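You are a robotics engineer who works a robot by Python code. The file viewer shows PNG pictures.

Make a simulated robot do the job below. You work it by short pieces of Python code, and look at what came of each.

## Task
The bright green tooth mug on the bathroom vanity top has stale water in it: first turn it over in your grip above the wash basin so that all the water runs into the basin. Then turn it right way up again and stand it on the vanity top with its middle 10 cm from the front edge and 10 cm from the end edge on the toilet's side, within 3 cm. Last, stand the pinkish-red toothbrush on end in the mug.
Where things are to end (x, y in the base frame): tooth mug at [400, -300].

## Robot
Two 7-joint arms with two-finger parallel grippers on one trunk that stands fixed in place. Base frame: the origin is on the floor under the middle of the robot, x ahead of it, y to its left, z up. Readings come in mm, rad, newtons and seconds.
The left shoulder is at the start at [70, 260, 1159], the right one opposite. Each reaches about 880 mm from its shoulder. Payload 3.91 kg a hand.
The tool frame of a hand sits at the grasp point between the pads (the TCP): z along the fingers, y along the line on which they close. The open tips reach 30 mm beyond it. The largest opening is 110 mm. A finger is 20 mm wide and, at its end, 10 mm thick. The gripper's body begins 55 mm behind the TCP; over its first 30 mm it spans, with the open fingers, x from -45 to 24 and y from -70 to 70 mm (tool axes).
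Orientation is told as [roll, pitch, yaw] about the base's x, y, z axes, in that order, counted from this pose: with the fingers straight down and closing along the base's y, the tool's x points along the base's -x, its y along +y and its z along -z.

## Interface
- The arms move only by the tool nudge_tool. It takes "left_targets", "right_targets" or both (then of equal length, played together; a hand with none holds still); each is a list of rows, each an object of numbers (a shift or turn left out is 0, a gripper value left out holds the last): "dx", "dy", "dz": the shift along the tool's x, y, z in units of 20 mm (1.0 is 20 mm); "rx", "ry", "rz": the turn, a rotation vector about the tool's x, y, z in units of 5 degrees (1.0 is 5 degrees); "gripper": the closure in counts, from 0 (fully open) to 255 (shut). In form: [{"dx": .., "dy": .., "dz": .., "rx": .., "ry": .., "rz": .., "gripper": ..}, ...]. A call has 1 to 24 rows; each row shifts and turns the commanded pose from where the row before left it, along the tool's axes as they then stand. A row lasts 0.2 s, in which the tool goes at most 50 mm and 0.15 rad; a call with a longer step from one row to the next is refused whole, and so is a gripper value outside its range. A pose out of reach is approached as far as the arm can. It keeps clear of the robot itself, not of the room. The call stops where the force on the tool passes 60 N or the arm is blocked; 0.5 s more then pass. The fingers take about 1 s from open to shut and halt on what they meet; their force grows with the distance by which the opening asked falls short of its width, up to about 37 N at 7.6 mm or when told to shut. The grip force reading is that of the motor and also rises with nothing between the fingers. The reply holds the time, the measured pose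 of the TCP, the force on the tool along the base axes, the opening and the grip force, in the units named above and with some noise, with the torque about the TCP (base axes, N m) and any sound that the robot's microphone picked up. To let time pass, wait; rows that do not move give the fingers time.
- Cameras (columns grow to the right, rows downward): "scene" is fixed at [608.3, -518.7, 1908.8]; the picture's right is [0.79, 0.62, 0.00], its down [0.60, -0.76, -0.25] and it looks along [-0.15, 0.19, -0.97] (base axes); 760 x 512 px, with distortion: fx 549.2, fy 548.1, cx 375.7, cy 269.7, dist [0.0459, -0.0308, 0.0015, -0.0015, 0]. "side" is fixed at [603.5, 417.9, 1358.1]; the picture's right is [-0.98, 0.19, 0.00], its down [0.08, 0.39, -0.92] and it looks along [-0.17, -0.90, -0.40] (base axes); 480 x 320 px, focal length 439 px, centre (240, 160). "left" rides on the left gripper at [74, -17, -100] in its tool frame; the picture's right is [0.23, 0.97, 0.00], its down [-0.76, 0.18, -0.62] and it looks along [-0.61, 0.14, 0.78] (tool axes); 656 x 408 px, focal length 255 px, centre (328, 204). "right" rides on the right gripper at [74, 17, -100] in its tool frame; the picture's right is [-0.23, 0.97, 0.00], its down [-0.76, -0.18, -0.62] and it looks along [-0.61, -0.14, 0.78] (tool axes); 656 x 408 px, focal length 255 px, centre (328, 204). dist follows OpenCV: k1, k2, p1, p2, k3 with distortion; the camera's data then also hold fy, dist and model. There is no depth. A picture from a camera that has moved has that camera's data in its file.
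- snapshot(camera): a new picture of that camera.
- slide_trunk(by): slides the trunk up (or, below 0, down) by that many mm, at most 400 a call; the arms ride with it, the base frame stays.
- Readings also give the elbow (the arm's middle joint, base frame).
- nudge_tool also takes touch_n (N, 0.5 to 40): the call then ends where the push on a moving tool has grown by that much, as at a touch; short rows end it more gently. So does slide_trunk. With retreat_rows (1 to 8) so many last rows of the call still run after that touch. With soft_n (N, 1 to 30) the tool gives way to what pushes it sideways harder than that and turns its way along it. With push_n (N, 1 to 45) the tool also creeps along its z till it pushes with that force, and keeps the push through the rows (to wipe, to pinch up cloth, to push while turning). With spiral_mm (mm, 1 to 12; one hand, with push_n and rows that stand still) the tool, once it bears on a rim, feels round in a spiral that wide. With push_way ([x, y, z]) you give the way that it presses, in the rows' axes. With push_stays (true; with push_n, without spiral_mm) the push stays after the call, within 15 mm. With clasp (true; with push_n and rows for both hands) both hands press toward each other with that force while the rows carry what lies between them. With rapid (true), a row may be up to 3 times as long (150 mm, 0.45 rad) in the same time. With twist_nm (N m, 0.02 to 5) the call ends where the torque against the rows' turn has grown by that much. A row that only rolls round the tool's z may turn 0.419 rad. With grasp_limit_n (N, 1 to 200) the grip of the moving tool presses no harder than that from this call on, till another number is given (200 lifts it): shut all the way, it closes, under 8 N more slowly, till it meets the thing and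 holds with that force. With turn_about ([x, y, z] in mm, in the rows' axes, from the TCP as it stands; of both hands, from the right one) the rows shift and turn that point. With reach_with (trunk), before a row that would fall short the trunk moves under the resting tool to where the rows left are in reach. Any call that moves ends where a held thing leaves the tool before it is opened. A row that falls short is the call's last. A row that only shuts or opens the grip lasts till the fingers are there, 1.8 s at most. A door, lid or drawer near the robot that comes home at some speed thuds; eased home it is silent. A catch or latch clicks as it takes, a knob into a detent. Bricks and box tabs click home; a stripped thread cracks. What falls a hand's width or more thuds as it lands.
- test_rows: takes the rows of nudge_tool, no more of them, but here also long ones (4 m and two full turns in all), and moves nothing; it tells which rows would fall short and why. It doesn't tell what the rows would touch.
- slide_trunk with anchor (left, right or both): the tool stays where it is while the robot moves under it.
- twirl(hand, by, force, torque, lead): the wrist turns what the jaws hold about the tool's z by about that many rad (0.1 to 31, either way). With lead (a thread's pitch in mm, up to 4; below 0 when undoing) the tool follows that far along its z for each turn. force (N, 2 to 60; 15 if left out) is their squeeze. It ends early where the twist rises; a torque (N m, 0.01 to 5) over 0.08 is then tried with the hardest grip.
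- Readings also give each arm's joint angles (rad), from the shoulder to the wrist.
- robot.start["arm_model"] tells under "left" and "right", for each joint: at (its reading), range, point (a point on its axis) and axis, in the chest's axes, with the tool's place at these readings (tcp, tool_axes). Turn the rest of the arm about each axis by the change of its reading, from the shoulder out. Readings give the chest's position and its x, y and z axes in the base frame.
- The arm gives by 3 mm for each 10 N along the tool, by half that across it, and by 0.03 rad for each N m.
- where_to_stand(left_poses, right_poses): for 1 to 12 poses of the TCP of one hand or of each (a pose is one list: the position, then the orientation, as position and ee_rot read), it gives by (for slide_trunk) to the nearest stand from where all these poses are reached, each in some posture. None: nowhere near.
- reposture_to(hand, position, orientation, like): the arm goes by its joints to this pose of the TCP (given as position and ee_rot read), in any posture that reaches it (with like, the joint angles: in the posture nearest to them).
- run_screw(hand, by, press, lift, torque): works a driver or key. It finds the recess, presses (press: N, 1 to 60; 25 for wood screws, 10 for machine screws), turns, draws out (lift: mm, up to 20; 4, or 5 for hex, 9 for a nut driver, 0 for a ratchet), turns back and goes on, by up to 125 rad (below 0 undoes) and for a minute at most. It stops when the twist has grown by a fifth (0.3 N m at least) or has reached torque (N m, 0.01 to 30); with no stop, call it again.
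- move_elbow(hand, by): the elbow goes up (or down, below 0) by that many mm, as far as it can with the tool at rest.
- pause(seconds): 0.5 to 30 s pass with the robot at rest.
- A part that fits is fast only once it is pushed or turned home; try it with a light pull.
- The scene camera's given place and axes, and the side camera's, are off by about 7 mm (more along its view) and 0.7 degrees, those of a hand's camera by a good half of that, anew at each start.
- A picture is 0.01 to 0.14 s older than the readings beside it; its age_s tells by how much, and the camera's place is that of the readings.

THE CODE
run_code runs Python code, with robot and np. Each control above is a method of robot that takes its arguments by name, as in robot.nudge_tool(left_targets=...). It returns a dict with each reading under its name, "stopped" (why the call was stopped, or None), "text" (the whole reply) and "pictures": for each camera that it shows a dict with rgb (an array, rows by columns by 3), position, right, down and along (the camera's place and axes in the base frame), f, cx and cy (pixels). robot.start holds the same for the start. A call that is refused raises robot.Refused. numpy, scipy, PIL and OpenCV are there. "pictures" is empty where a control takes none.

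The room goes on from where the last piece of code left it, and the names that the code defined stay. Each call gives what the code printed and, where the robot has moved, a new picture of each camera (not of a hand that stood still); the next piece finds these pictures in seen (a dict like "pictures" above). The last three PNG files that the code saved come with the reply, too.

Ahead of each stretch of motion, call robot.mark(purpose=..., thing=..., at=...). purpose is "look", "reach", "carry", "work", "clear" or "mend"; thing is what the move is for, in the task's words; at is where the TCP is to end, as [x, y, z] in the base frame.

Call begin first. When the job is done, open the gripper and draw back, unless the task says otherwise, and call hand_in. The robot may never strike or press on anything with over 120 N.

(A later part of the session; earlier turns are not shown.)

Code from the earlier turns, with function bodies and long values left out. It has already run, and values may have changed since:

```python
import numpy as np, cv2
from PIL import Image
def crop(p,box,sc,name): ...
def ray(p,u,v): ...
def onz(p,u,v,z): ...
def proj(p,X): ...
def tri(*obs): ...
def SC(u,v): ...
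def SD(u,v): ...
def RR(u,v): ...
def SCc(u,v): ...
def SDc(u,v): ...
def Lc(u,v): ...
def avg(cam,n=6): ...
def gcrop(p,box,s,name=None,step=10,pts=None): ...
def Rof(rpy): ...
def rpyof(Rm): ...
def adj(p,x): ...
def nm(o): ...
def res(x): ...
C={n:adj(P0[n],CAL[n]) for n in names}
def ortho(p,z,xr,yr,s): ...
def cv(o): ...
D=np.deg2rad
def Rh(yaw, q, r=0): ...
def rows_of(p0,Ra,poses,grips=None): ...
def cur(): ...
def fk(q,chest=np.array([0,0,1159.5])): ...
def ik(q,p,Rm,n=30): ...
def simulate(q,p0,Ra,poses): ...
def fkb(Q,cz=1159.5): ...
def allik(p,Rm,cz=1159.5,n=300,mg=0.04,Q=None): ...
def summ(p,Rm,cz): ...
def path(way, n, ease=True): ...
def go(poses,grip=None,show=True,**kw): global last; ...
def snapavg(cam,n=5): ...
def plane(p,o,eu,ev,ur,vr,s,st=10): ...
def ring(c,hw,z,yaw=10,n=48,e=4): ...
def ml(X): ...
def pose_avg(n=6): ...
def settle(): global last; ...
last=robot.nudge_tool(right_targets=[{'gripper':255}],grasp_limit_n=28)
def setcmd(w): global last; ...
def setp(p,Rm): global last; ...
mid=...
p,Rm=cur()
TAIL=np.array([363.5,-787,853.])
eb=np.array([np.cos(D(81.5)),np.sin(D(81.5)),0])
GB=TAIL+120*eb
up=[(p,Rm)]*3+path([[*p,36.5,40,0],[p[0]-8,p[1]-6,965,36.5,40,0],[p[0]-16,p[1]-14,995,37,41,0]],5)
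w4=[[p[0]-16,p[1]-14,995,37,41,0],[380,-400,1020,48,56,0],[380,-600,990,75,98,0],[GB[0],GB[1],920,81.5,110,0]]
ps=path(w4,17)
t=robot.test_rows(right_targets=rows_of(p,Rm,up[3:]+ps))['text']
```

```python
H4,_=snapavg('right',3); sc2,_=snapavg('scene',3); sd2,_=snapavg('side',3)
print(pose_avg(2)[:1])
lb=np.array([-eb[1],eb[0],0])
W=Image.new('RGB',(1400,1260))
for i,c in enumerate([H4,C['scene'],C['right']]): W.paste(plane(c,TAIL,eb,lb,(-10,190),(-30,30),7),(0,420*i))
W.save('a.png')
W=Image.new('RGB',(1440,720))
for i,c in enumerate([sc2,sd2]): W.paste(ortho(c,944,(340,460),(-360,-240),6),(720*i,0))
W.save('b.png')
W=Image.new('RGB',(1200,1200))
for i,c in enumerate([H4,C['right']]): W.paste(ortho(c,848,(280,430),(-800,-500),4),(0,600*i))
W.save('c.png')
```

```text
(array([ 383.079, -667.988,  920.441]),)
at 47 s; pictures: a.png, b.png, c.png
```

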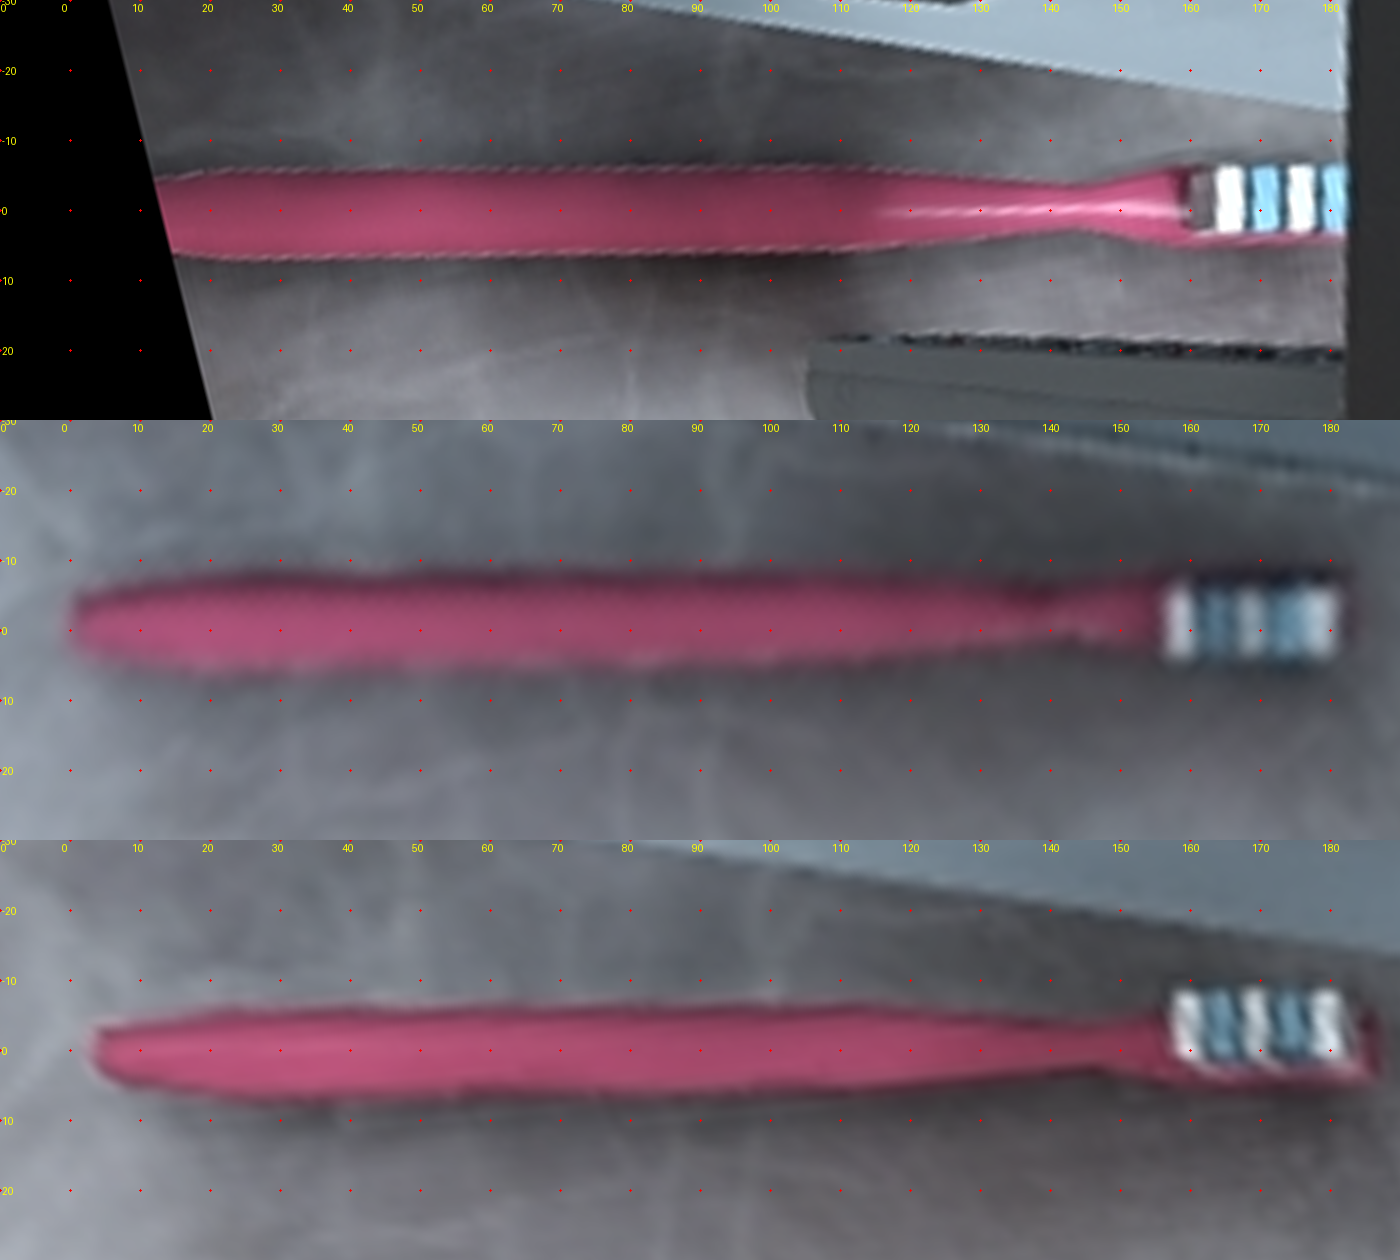

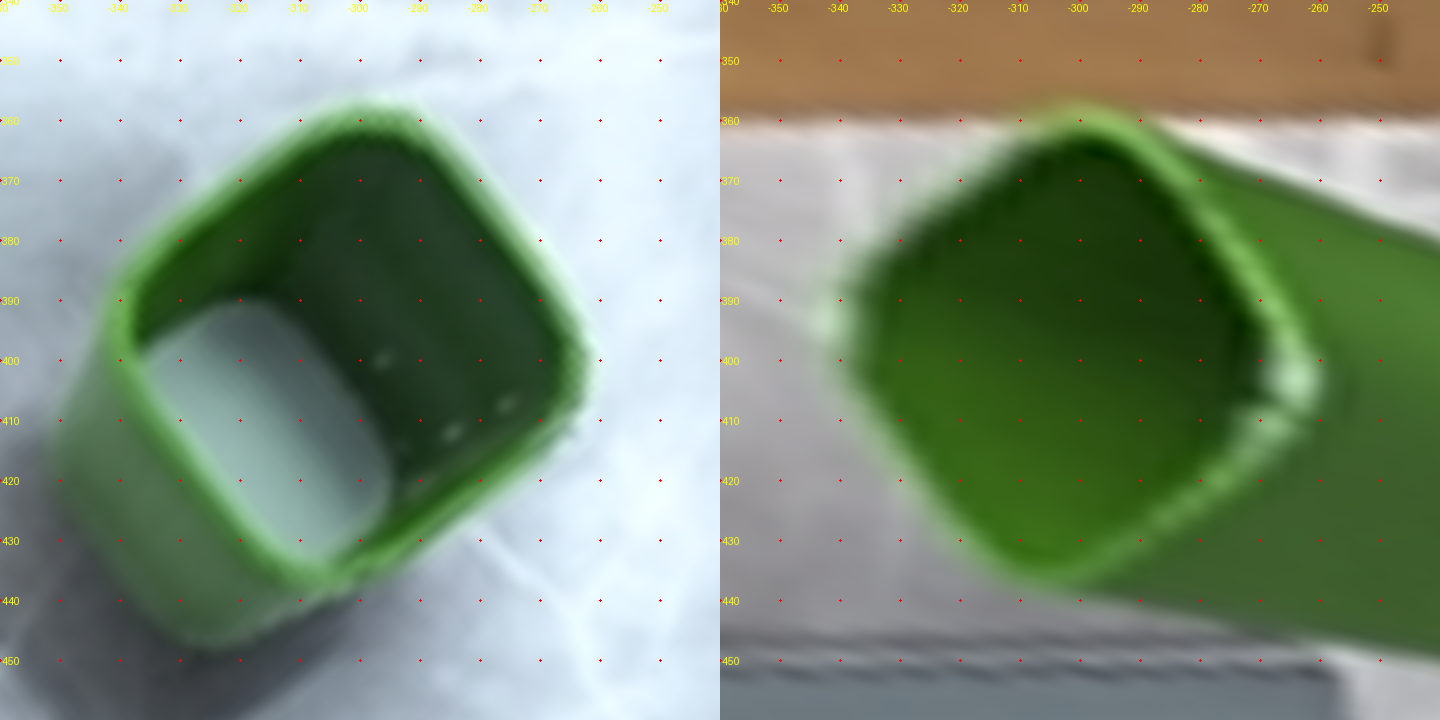

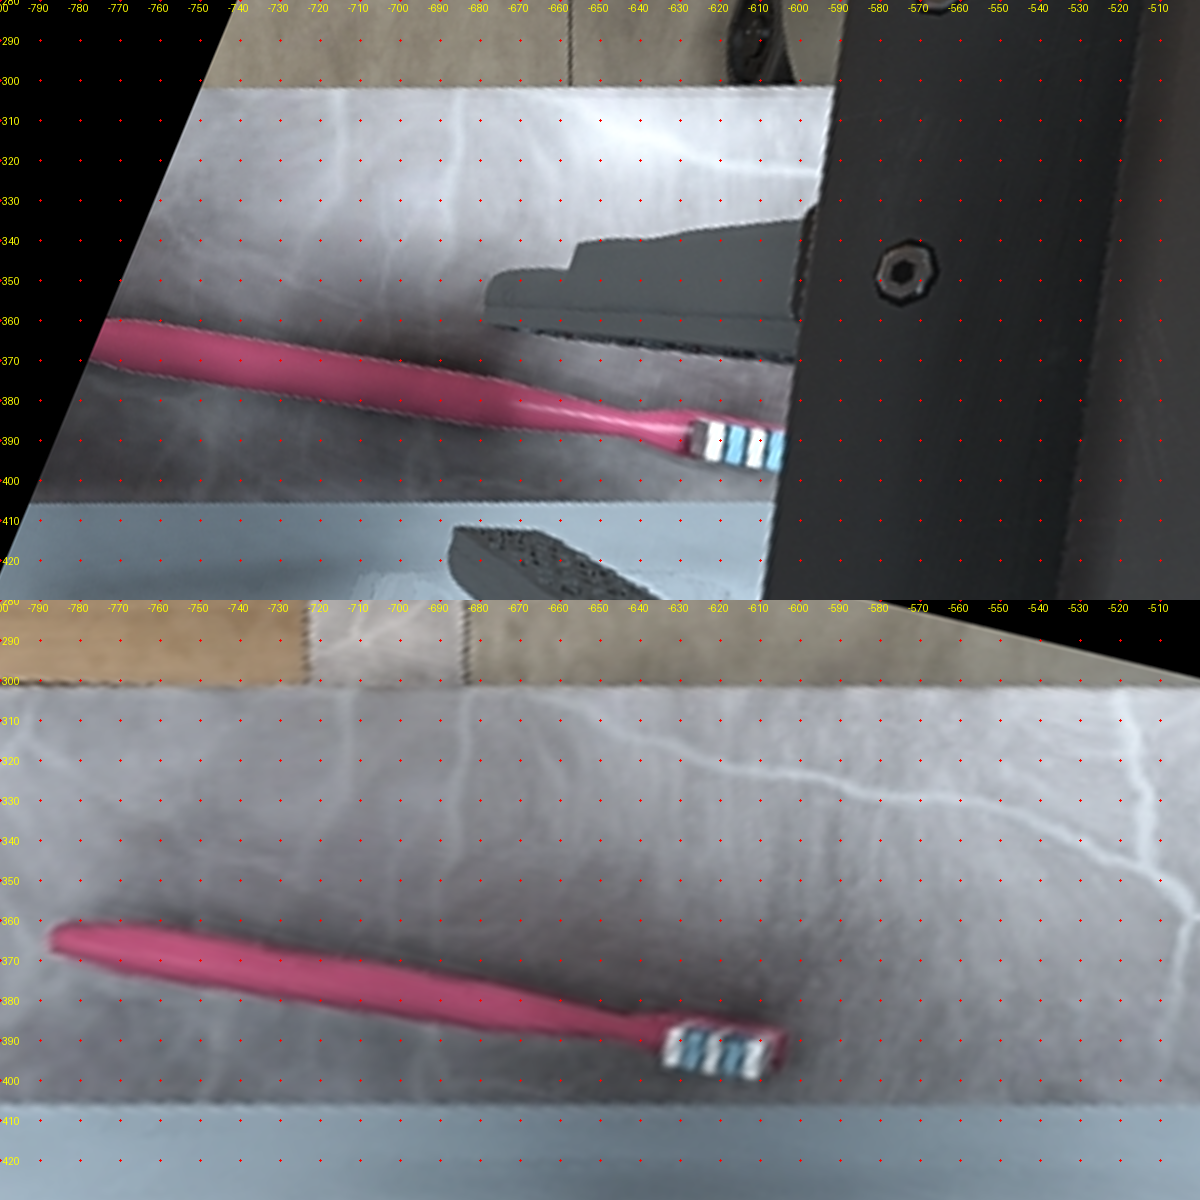

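```python
GB=TAIL+113*eb
p=np.array([383.0,-667.3,920.1]); setp(p,Rh(81.5,110))
robot.mark(purpose='reach',thing='pinkish-red toothbrush',at=[float(GB[0]),float(GB[1]),881])
zs=[914,904,894,888,885,883,881.8,880.8]
go([(np.r_[p[:2]+(GB[:2]-p[:2])*min(1,(920-z)/30),z],Rh(81.5,110)) for z in zs],touch_n=3)
H5,_=snapavg('right',3); gcrop(H5,(240,60,440,260),6,'a.png')
gcrop(snapavg('side',3)[0],(205,120,285,190),12,'b.png')
```

```text
time_s: 49.8
right_position: [380.3, -674.5, 881.5]
right_ee_rot: [0.0, 0.351, 1.427]
right_force: [0.6, -0.8, 1.6]
right_moment: [0.01, -0.01, 0.0]
right_finger_gap: 37.3
right_finger_force: 0.1
right_joint angles: [0.867, 1.211, -1.405, 1.293, -1.096, -0.433, 0.199]
right_elbow: [195.1, -606.6, 1259.8]
right joints allow a turn about the tool's z of: [2.967, -3.316]
chest position: [-0.3, -0.2, 1358.9] 
stopped None
at 50 s; pictures: scene, right, side, a.png, b.png
```

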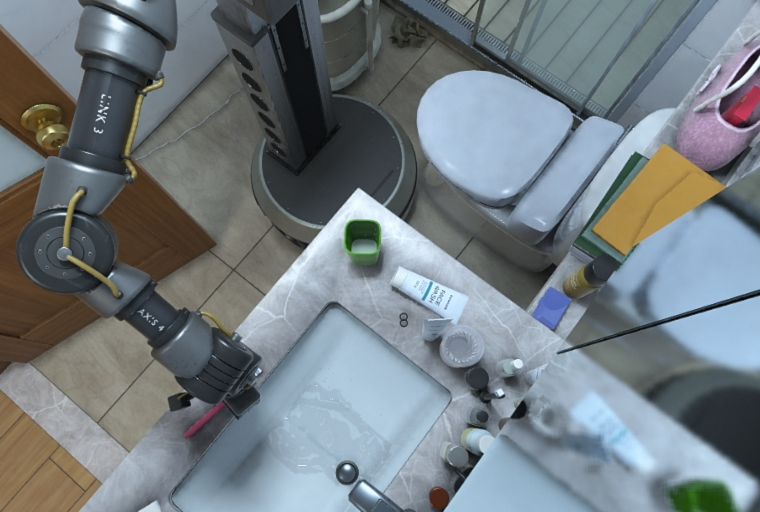

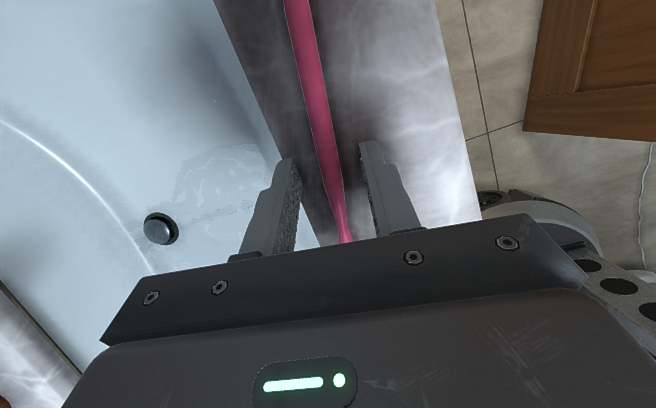

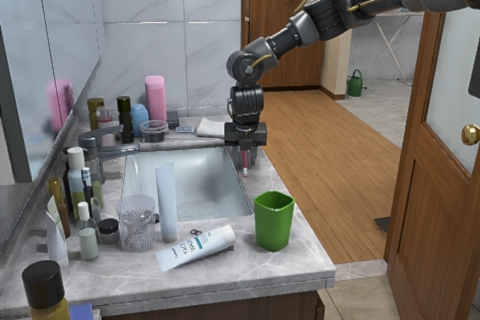

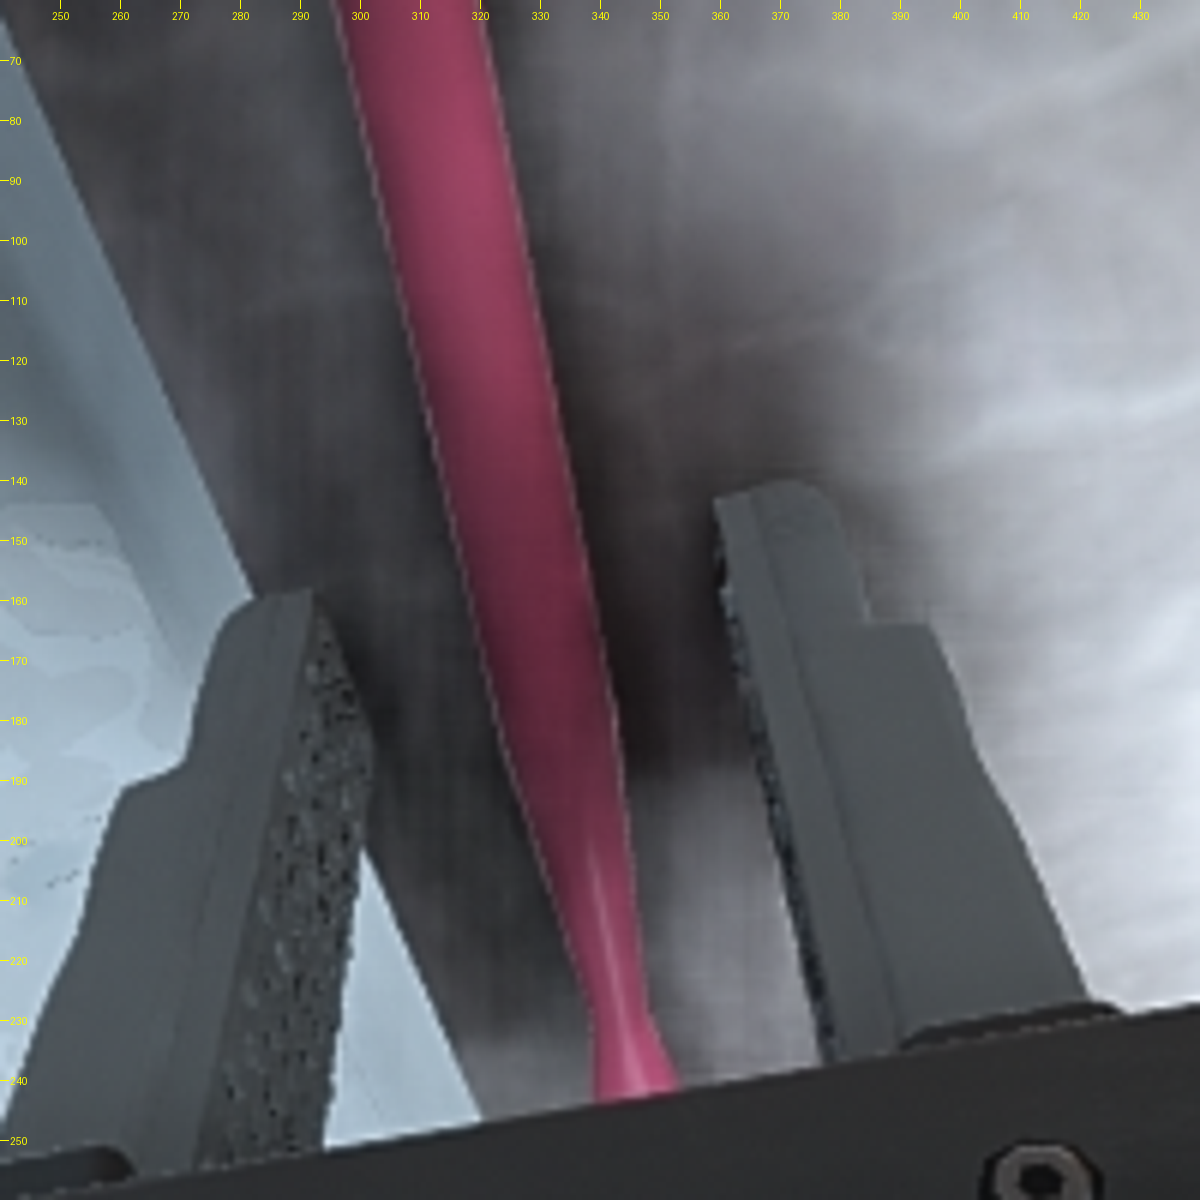

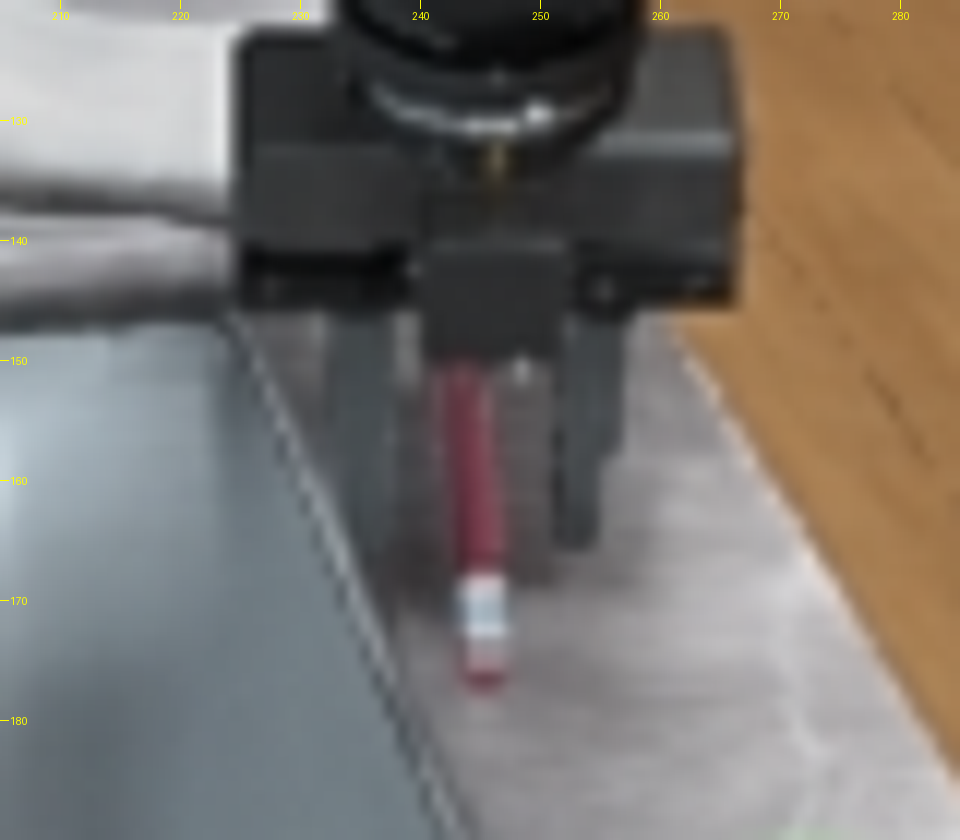

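```python
last=robot.nudge_tool(right_targets=[{'dz':-0.02,'gripper':255},{'gripper':255},{},{}],grasp_limit_n=20)
print({k:last[k] for k in last if k.startswith('right') or k=='stopped'})
H6,_=snapavg('right',3); gcrop(H6,(240,0,440,260),4.5,'a.png')
```

```text
{'stopped': None, 'right_position': [380.0, -674.7, 881.5], 'right_ee_rot': [0.002, 0.346, 1.428], 'right_force': [-0.4, 0.2, 0.2], 'right_mean force': [-0.07, 0.4, 0.58], 'right_moment': [-0.01, -0.01, 0.02], 'right_finger_gap': 11.0, 'right_finger_force': 17.2, 'right_joint angles': [0.867, 1.211, -1.403, 1.292, -1.096, -0.429, 0.197], 'right_elbow': [194.4, -602.8, 1260.0], "right joints allow a turn about the tool's z of": [2.967, -3.316]}
at 52 s; pictures: scene, right, side, a.png
```

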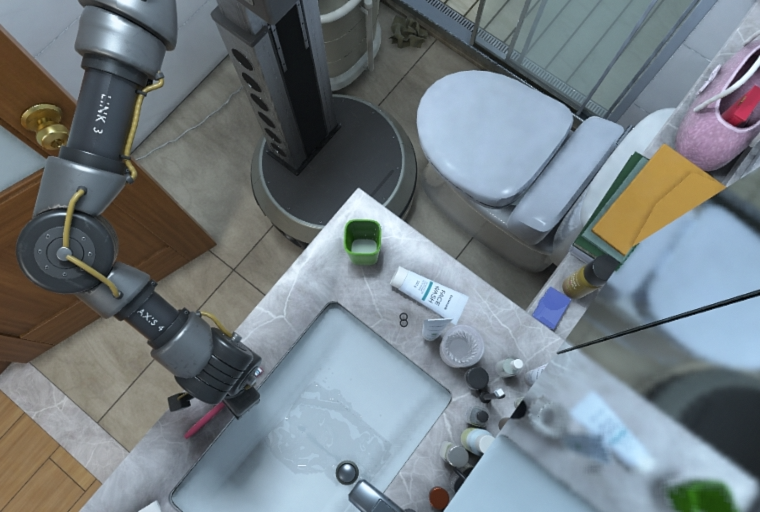

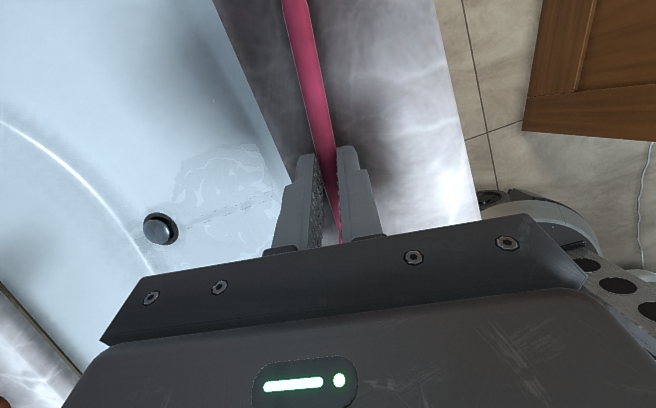

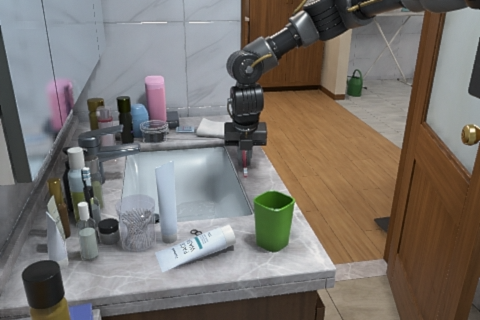

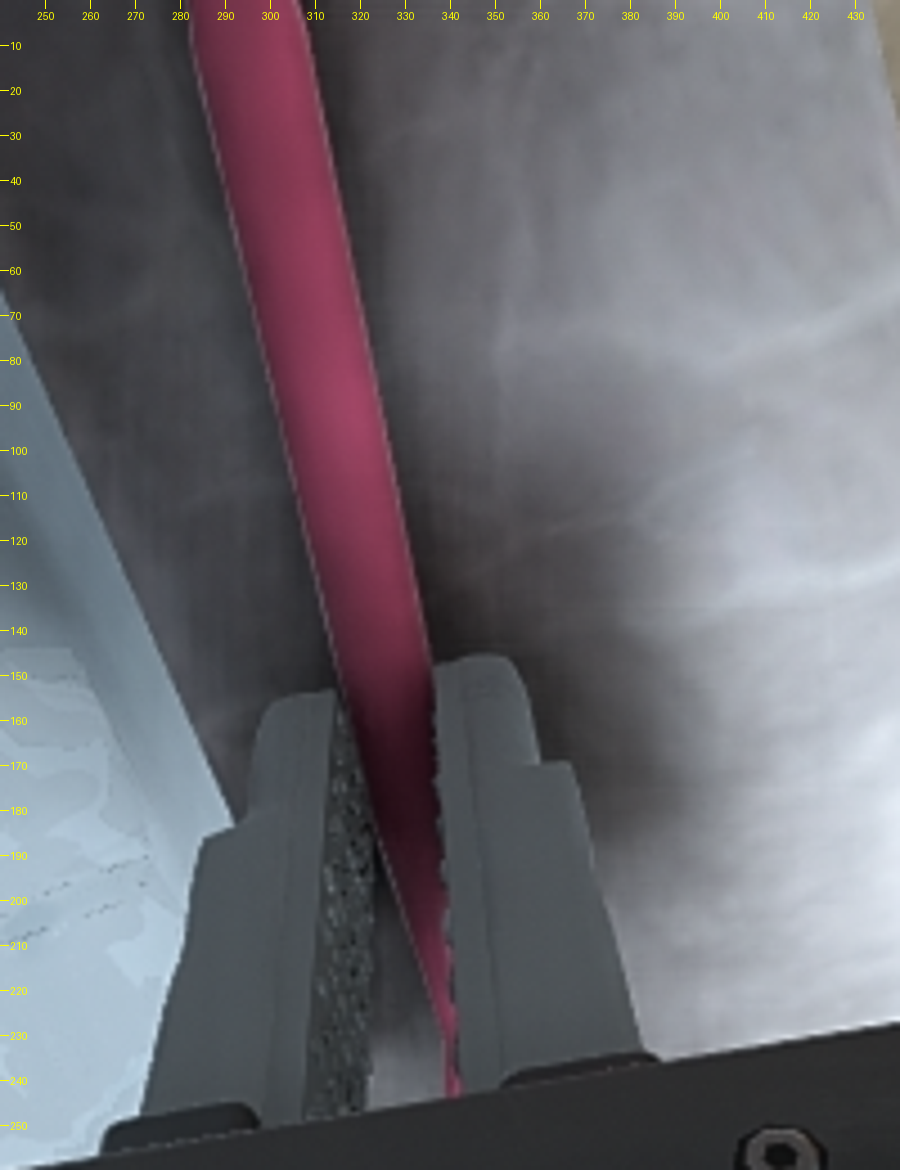

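```python
pg=np.array([380.2,-675,881.3]); Rg=Rh(81.5,110); setp(pg,Rg)
tT=Rg.T@(TAIL+[0,0,1.5]+eb-pg); tT[1]=0; hT=Rg.T@(TAIL+[0,0,1.5]+185*eb-pg); hT[1]=0; print(tT,hT)
MUG=np.array([398.5,-301.5,0])
def tcp_for(tail,q): return np.array(tail)-Rh(81.5,q)@tT
pe=tcp_for(MUG+2*eb+[0,0,965],34); print(pe)
w5=[[*pg,81.5,110,0],[380.5,-672,925,81.5,108,0],[384,-600,1030,81.5,80,0],[392,-440,1105,81.5,48,0],[pe[0]-3,pe[1]-25,pe[2]+16,81.5,35,0],[*pe,81.5,34,0]]
ps=path(w5,22); print(np.array([p+Rm@tT for p,Rm in ps]).round())
t=robot.test_rows(right_targets=rows_of(*cur(),ps))['text']; print(t)
if t.startswith('every'):
    robot.mark(purpose='carry',thing='pinkish-red toothbrush',at=list(map(float,tcp_for(MUG+6*eb+[0,0,855],34)))); go(ps)
    p,Rm=cur(); B=[p+Rm@tT,p+Rm@hT]
    sd3,_=snapavg('side',3); sc3,_=snapavg('scene',3); H7,_=snapavg('right',3)
    gcrop(sd3,(200,40,350,260),5,'a.png',pts=proj(sd3,B)); gcrop(sc3,(290,160,420,290),8,'b.png',pts=proj(sc3,B)); gcrop(H7,(240,0,440,260),4.5,'c.png')
```

```text
[96.303  0.    63.571] [-76.6    0.     0.64]
[ 398.965 -298.386 1080.388]
[[ 364. -786.  863.]
 [ 364. -784.  879.]
 [ 364. -781.  898.]
 [ 365. -773.  914.]
 [ 366. -758.  926.]
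 [ 367. -739.  935.]
 [ 369. -717.  941.]
 [ 371. -694.  948.]
 [ 373. -671.  954.]
 [ 375. -645.  962.]
 [ 377. -617.  971.]
 [ 379. -586.  979.]
 [ 382. -555.  986.]
 [ 384. -522.  991.]
 [ 386. -489.  994.]
 [ 389. -455.  993.]
 [ 390. -419.  990.]
 [ 392. -382.  987.]
 [ 394. -346.  984.]
 [ 396. -322.  980.]
 [ 398. -307.  970.]
 [ 399. -300.  965.]]
every row is in reach
time_s: 56.9
right_position: [398.4, -297.7, 1081.2]
right_ee_rot: [0.006, -0.978, 1.421]
right_force: [0.1, -0.2, -0.1]
right_moment: [0.01, 0.03, 0.01]
right_finger_gap: 11.0
right_finger_force: 17.8
right_joint angles: [0.909, 1.37, -1.244, 2.091, -0.63, 0.414, 0.874]
right_elbow: [156.8, -627.0, 1301.1]
right joints allow a turn about the tool's z of: [2.094, -3.84]
chest position: [0.0, -0.8, 1358.1] 
stopped None
at 57 s; pictures: scene, right, side, a.png, b.png, c.png
```

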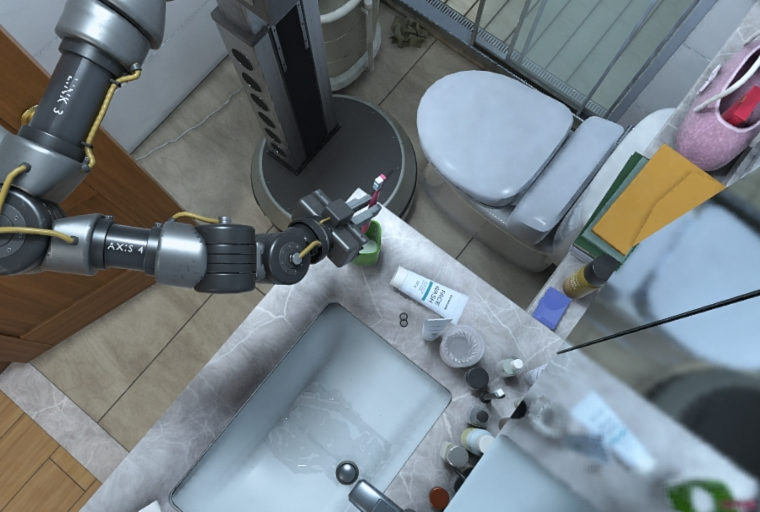

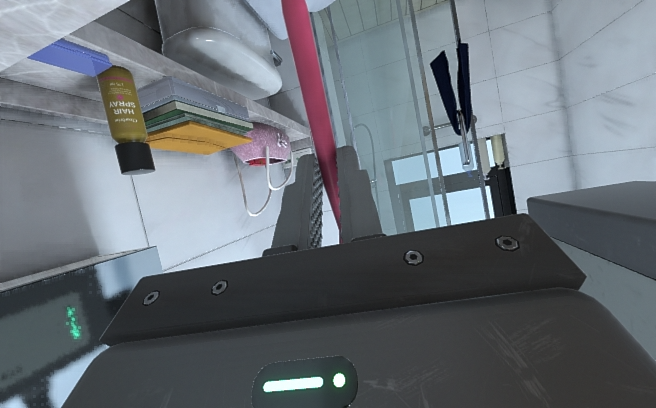

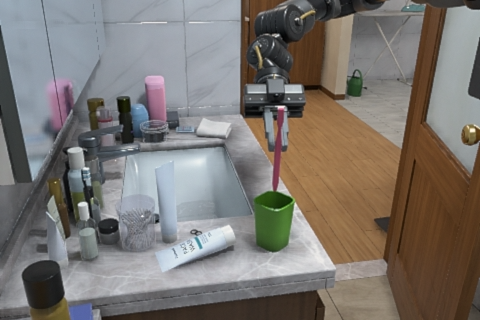

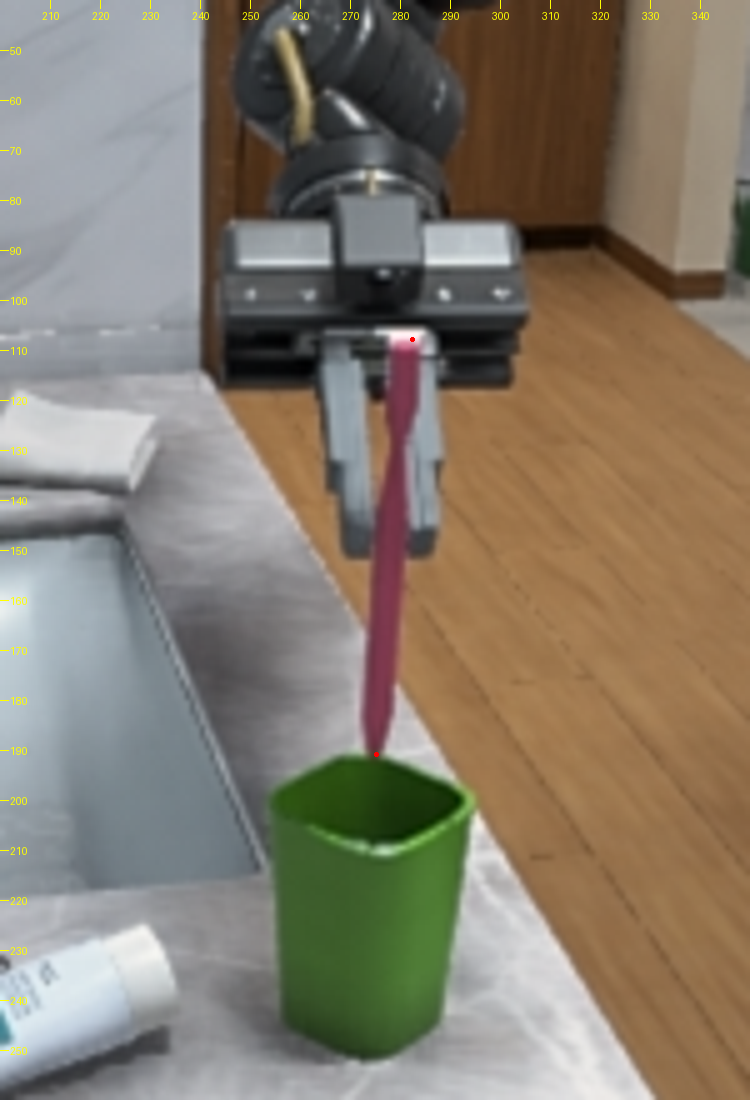

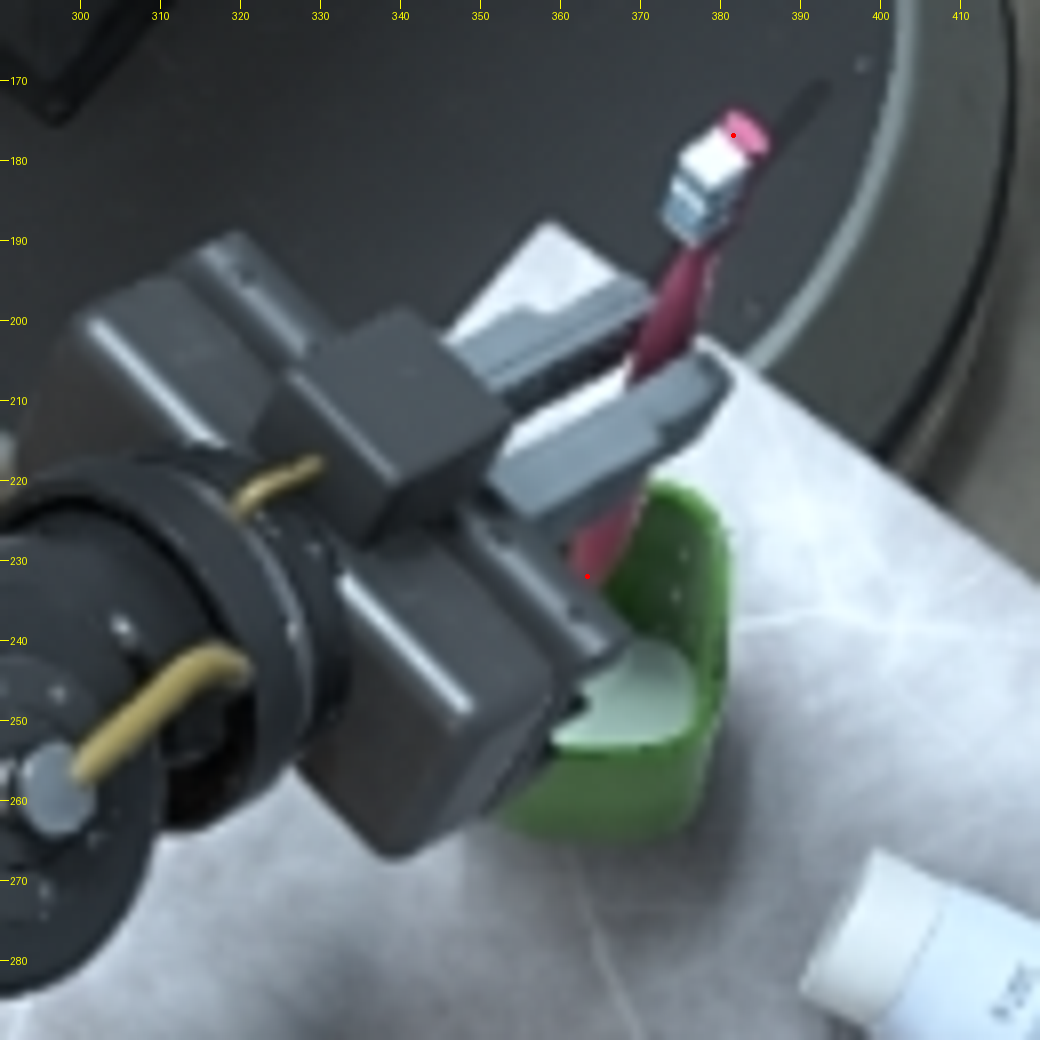

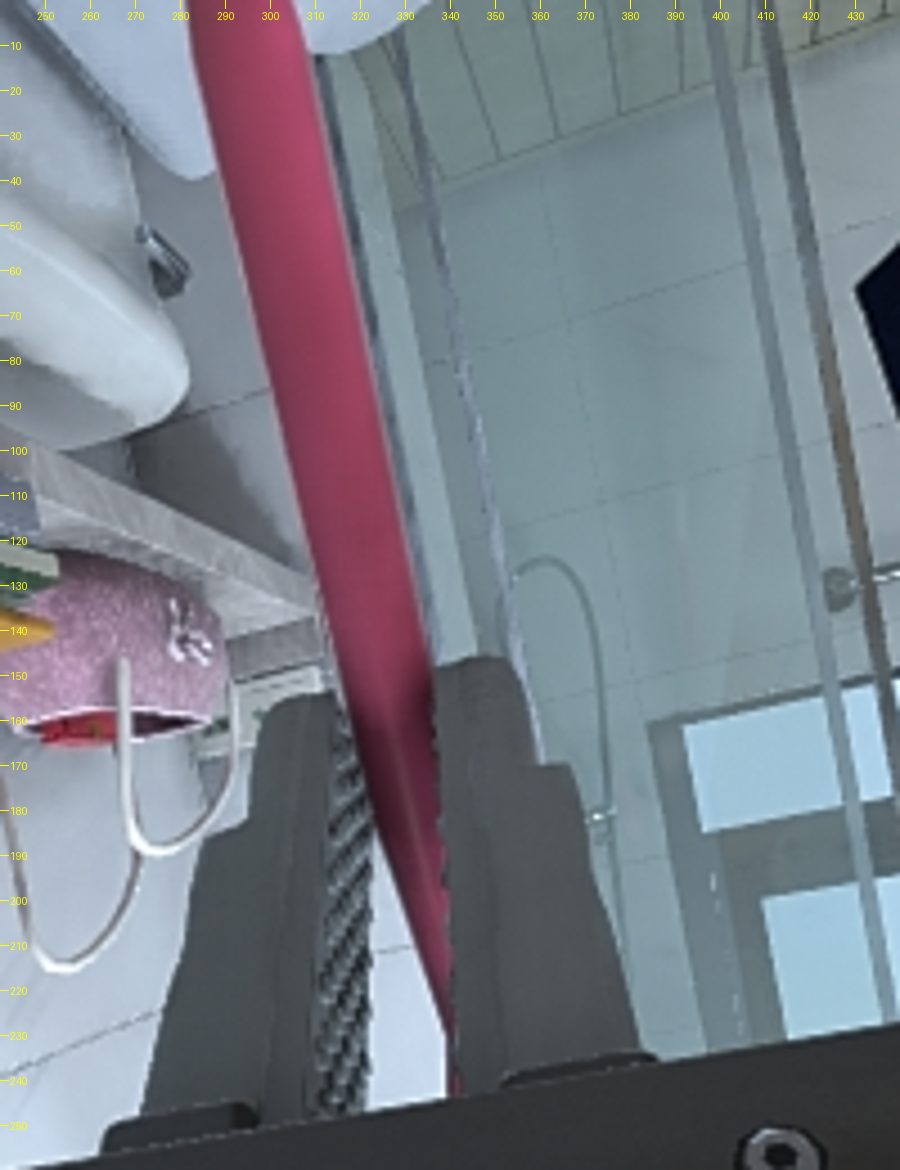

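```python
setcmd([*pe,81.5,34,0]); pb=tcp_for(MUG+[0,0,868],34)
go(path([[*pe,81.5,34,0],[*pb,81.5,34,0]],7),show=False); print(last['stopped'],last['right_force'],last['right_position'])
if last['stopped'] is None and np.linalg.norm(last['right_force'])<2:
    setcmd([*pb,81.5,34,0])
    go([(tcp_for(MUG+[0,0,z],34),Rh(81.5,34)) for z in (864,860,857.5,856,855,854,853,852)],touch_n=1.5)
p,Rm=cur(); B=[p+Rm@tT,p+Rm@hT]; print(B)
sd3,_=snapavg('side',3); sc3,_=snapavg('scene',3)
gcrop(sd3,(220,120,330,260),8,'a.png',pts=proj(sd3,B)); gcrop(sc3,(290,160,420,290),8,'b.png',pts=proj(sc3,B))
```

```text
None [-0.1, 0.5, 0.3] [400.3, -299.5, 984.2]
time_s: 60.5
right_position: [399.3, -299.4, 968.9]
right_ee_rot: [0.005, -0.976, 1.42]
right_force: [0.9, 0.1, 0.0]
right_moment: [-0.02, -0.02, 0.02]
right_finger_gap: 11.0
right_finger_force: 17.1
right_joint angles: [0.728, 1.232, -1.33, 1.862, -0.515, 0.405, 0.646]
right_elbow: [179.6, -606.1, 1245.8]
right joints allow a turn about the tool's z of: [2.443, -3.665]
chest position: [0.0, -0.7, 1358.1] 
stopped None
[array([ 398.789, -300.647,  853.514]), array([ 405.824, -256.441, 1031.987])]
at 60 s; pictures: scene, right, side, a.png, b.png
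```

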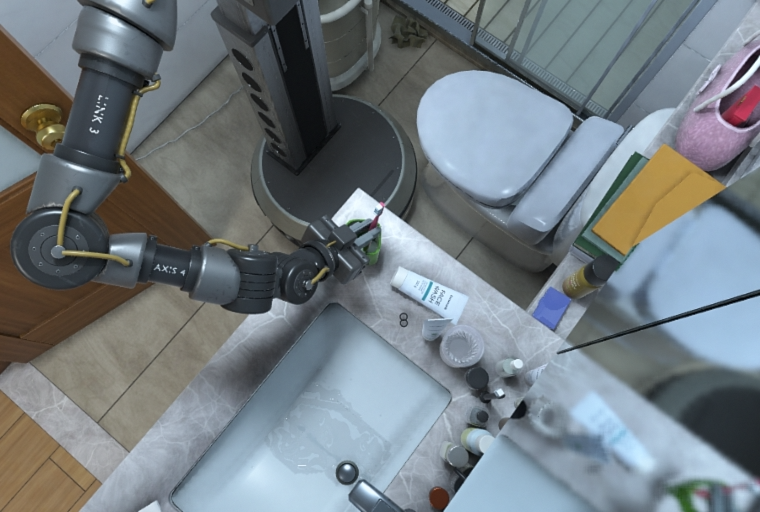

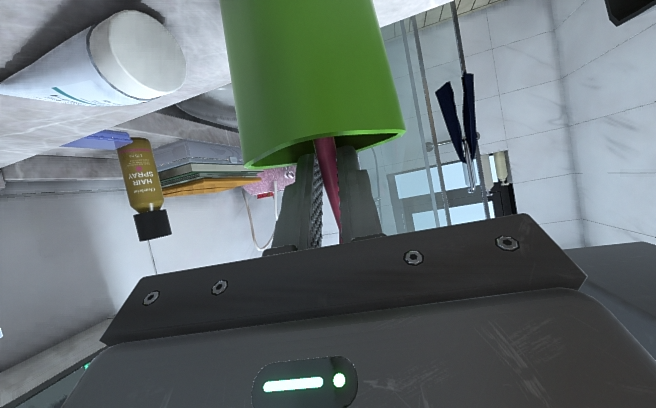

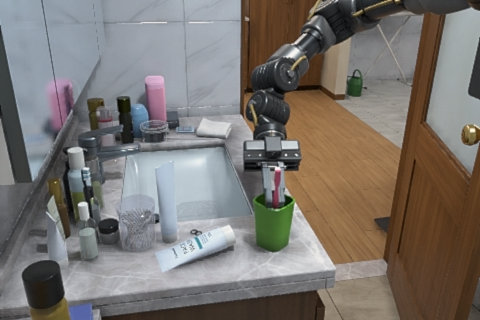

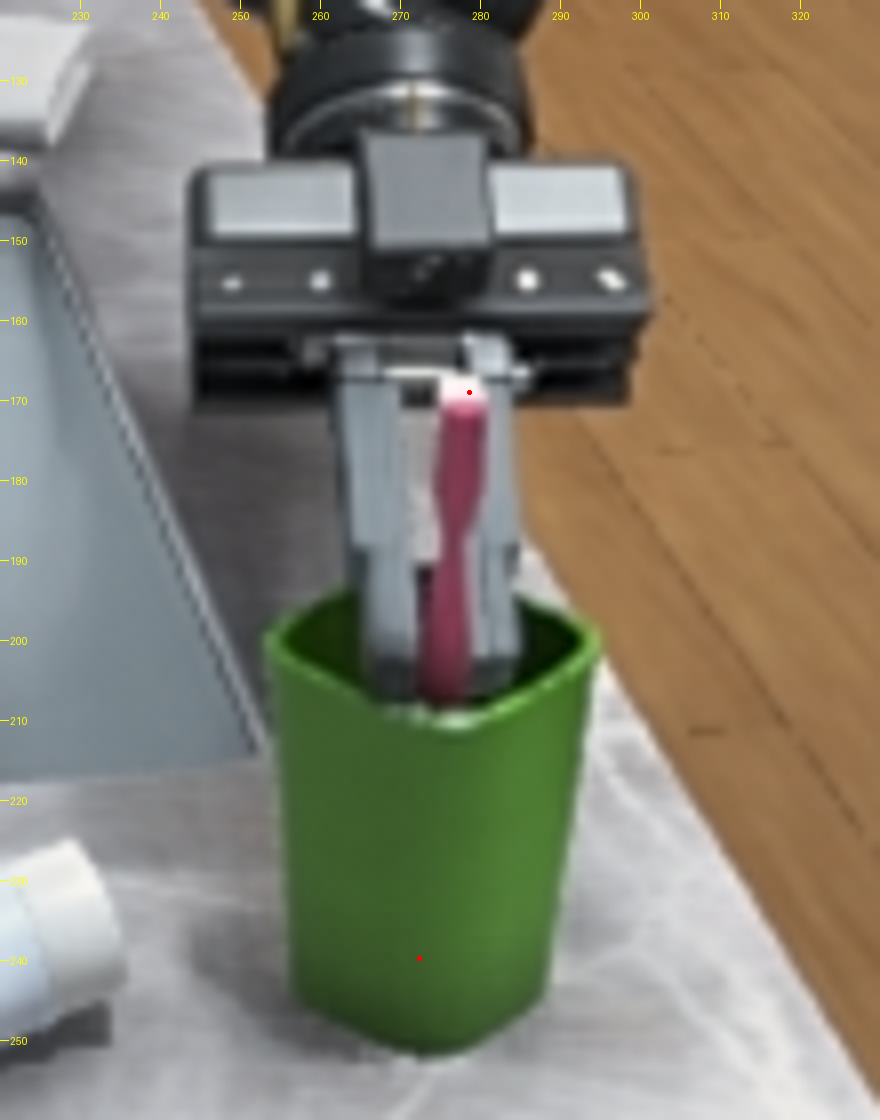

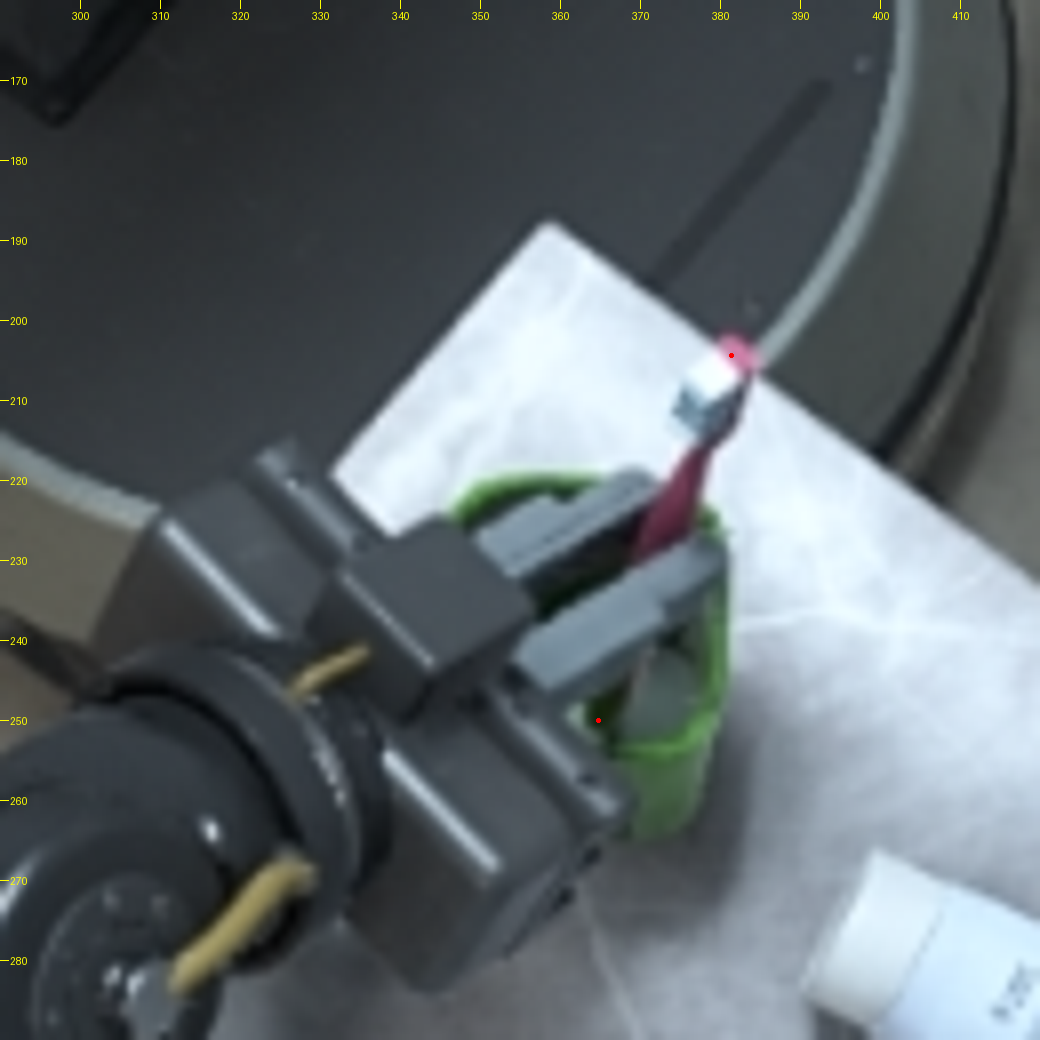

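```python
pr=tcp_for(MUG+[0,0,852],34); setcmd([*pr,81.5,34,0]); pend=pr-110*eb+[0,0,115]
ps=[(pr,Rh(81.5,34))]*4+path([[*pr,81.5,34,0],[*(pr-30*eb+[0,0,26]),81.5,34,0],[*pend,81.5,34,0]],9)
t=robot.test_rows(right_targets=rows_of(*cur(),ps))['text']; print(t)
if t.startswith('every'):
    robot.mark(purpose='clear',thing='pinkish-red toothbrush',at=list(map(float,pend)))
    go(ps,grip=[215]*8+[0]*5)
sd3,_=snapavg('side',3); sc3,_=snapavg('scene',3)
gcrop(sd3,(220,120,330,260),8,'a.png'); ortho(sc3,944,(320,480),(-380,-200),6).save('b.png')
W=Image.new('RGB',(1520,1200)); 
W.paste(gcrop(C['scene'],(370,230,660,512),2.6,step=50),(0,0)); W.paste(gcrop(sc3,(370,230,660,512),2.6,step=50),(760,0))
W.paste(gcrop(C['side'],(0,60,340,290),2,step=50),(0,740)); W.paste(gcrop(sd3,(0,60,340,290),2,step=50),(760,740)); W.save('c.png')
```

```text
every row is in reach
time_s: 63.8
right_position: [384.5, -408.3, 1084.0]
right_ee_rot: [0.001, -0.976, 1.423]
right_force: [-0.8, -0.4, 0.3]
right_moment: [-0.01, -0.02, 0.05]
right_finger_gap: 109.7
right_finger_force: 0.1
right_joint angles: [0.85, 1.525, -1.208, 1.883, -0.71, 0.71, 0.646]
right_elbow: [111.2, -637.2, 1335.2]
right joints allow a turn about the tool's z of: [2.269, -3.665]
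chest position: [0.1, -0.7, 1358.1] 
stopped None
at 64 s; pictures: scene, right, side, a.png, b.png, c.png
```

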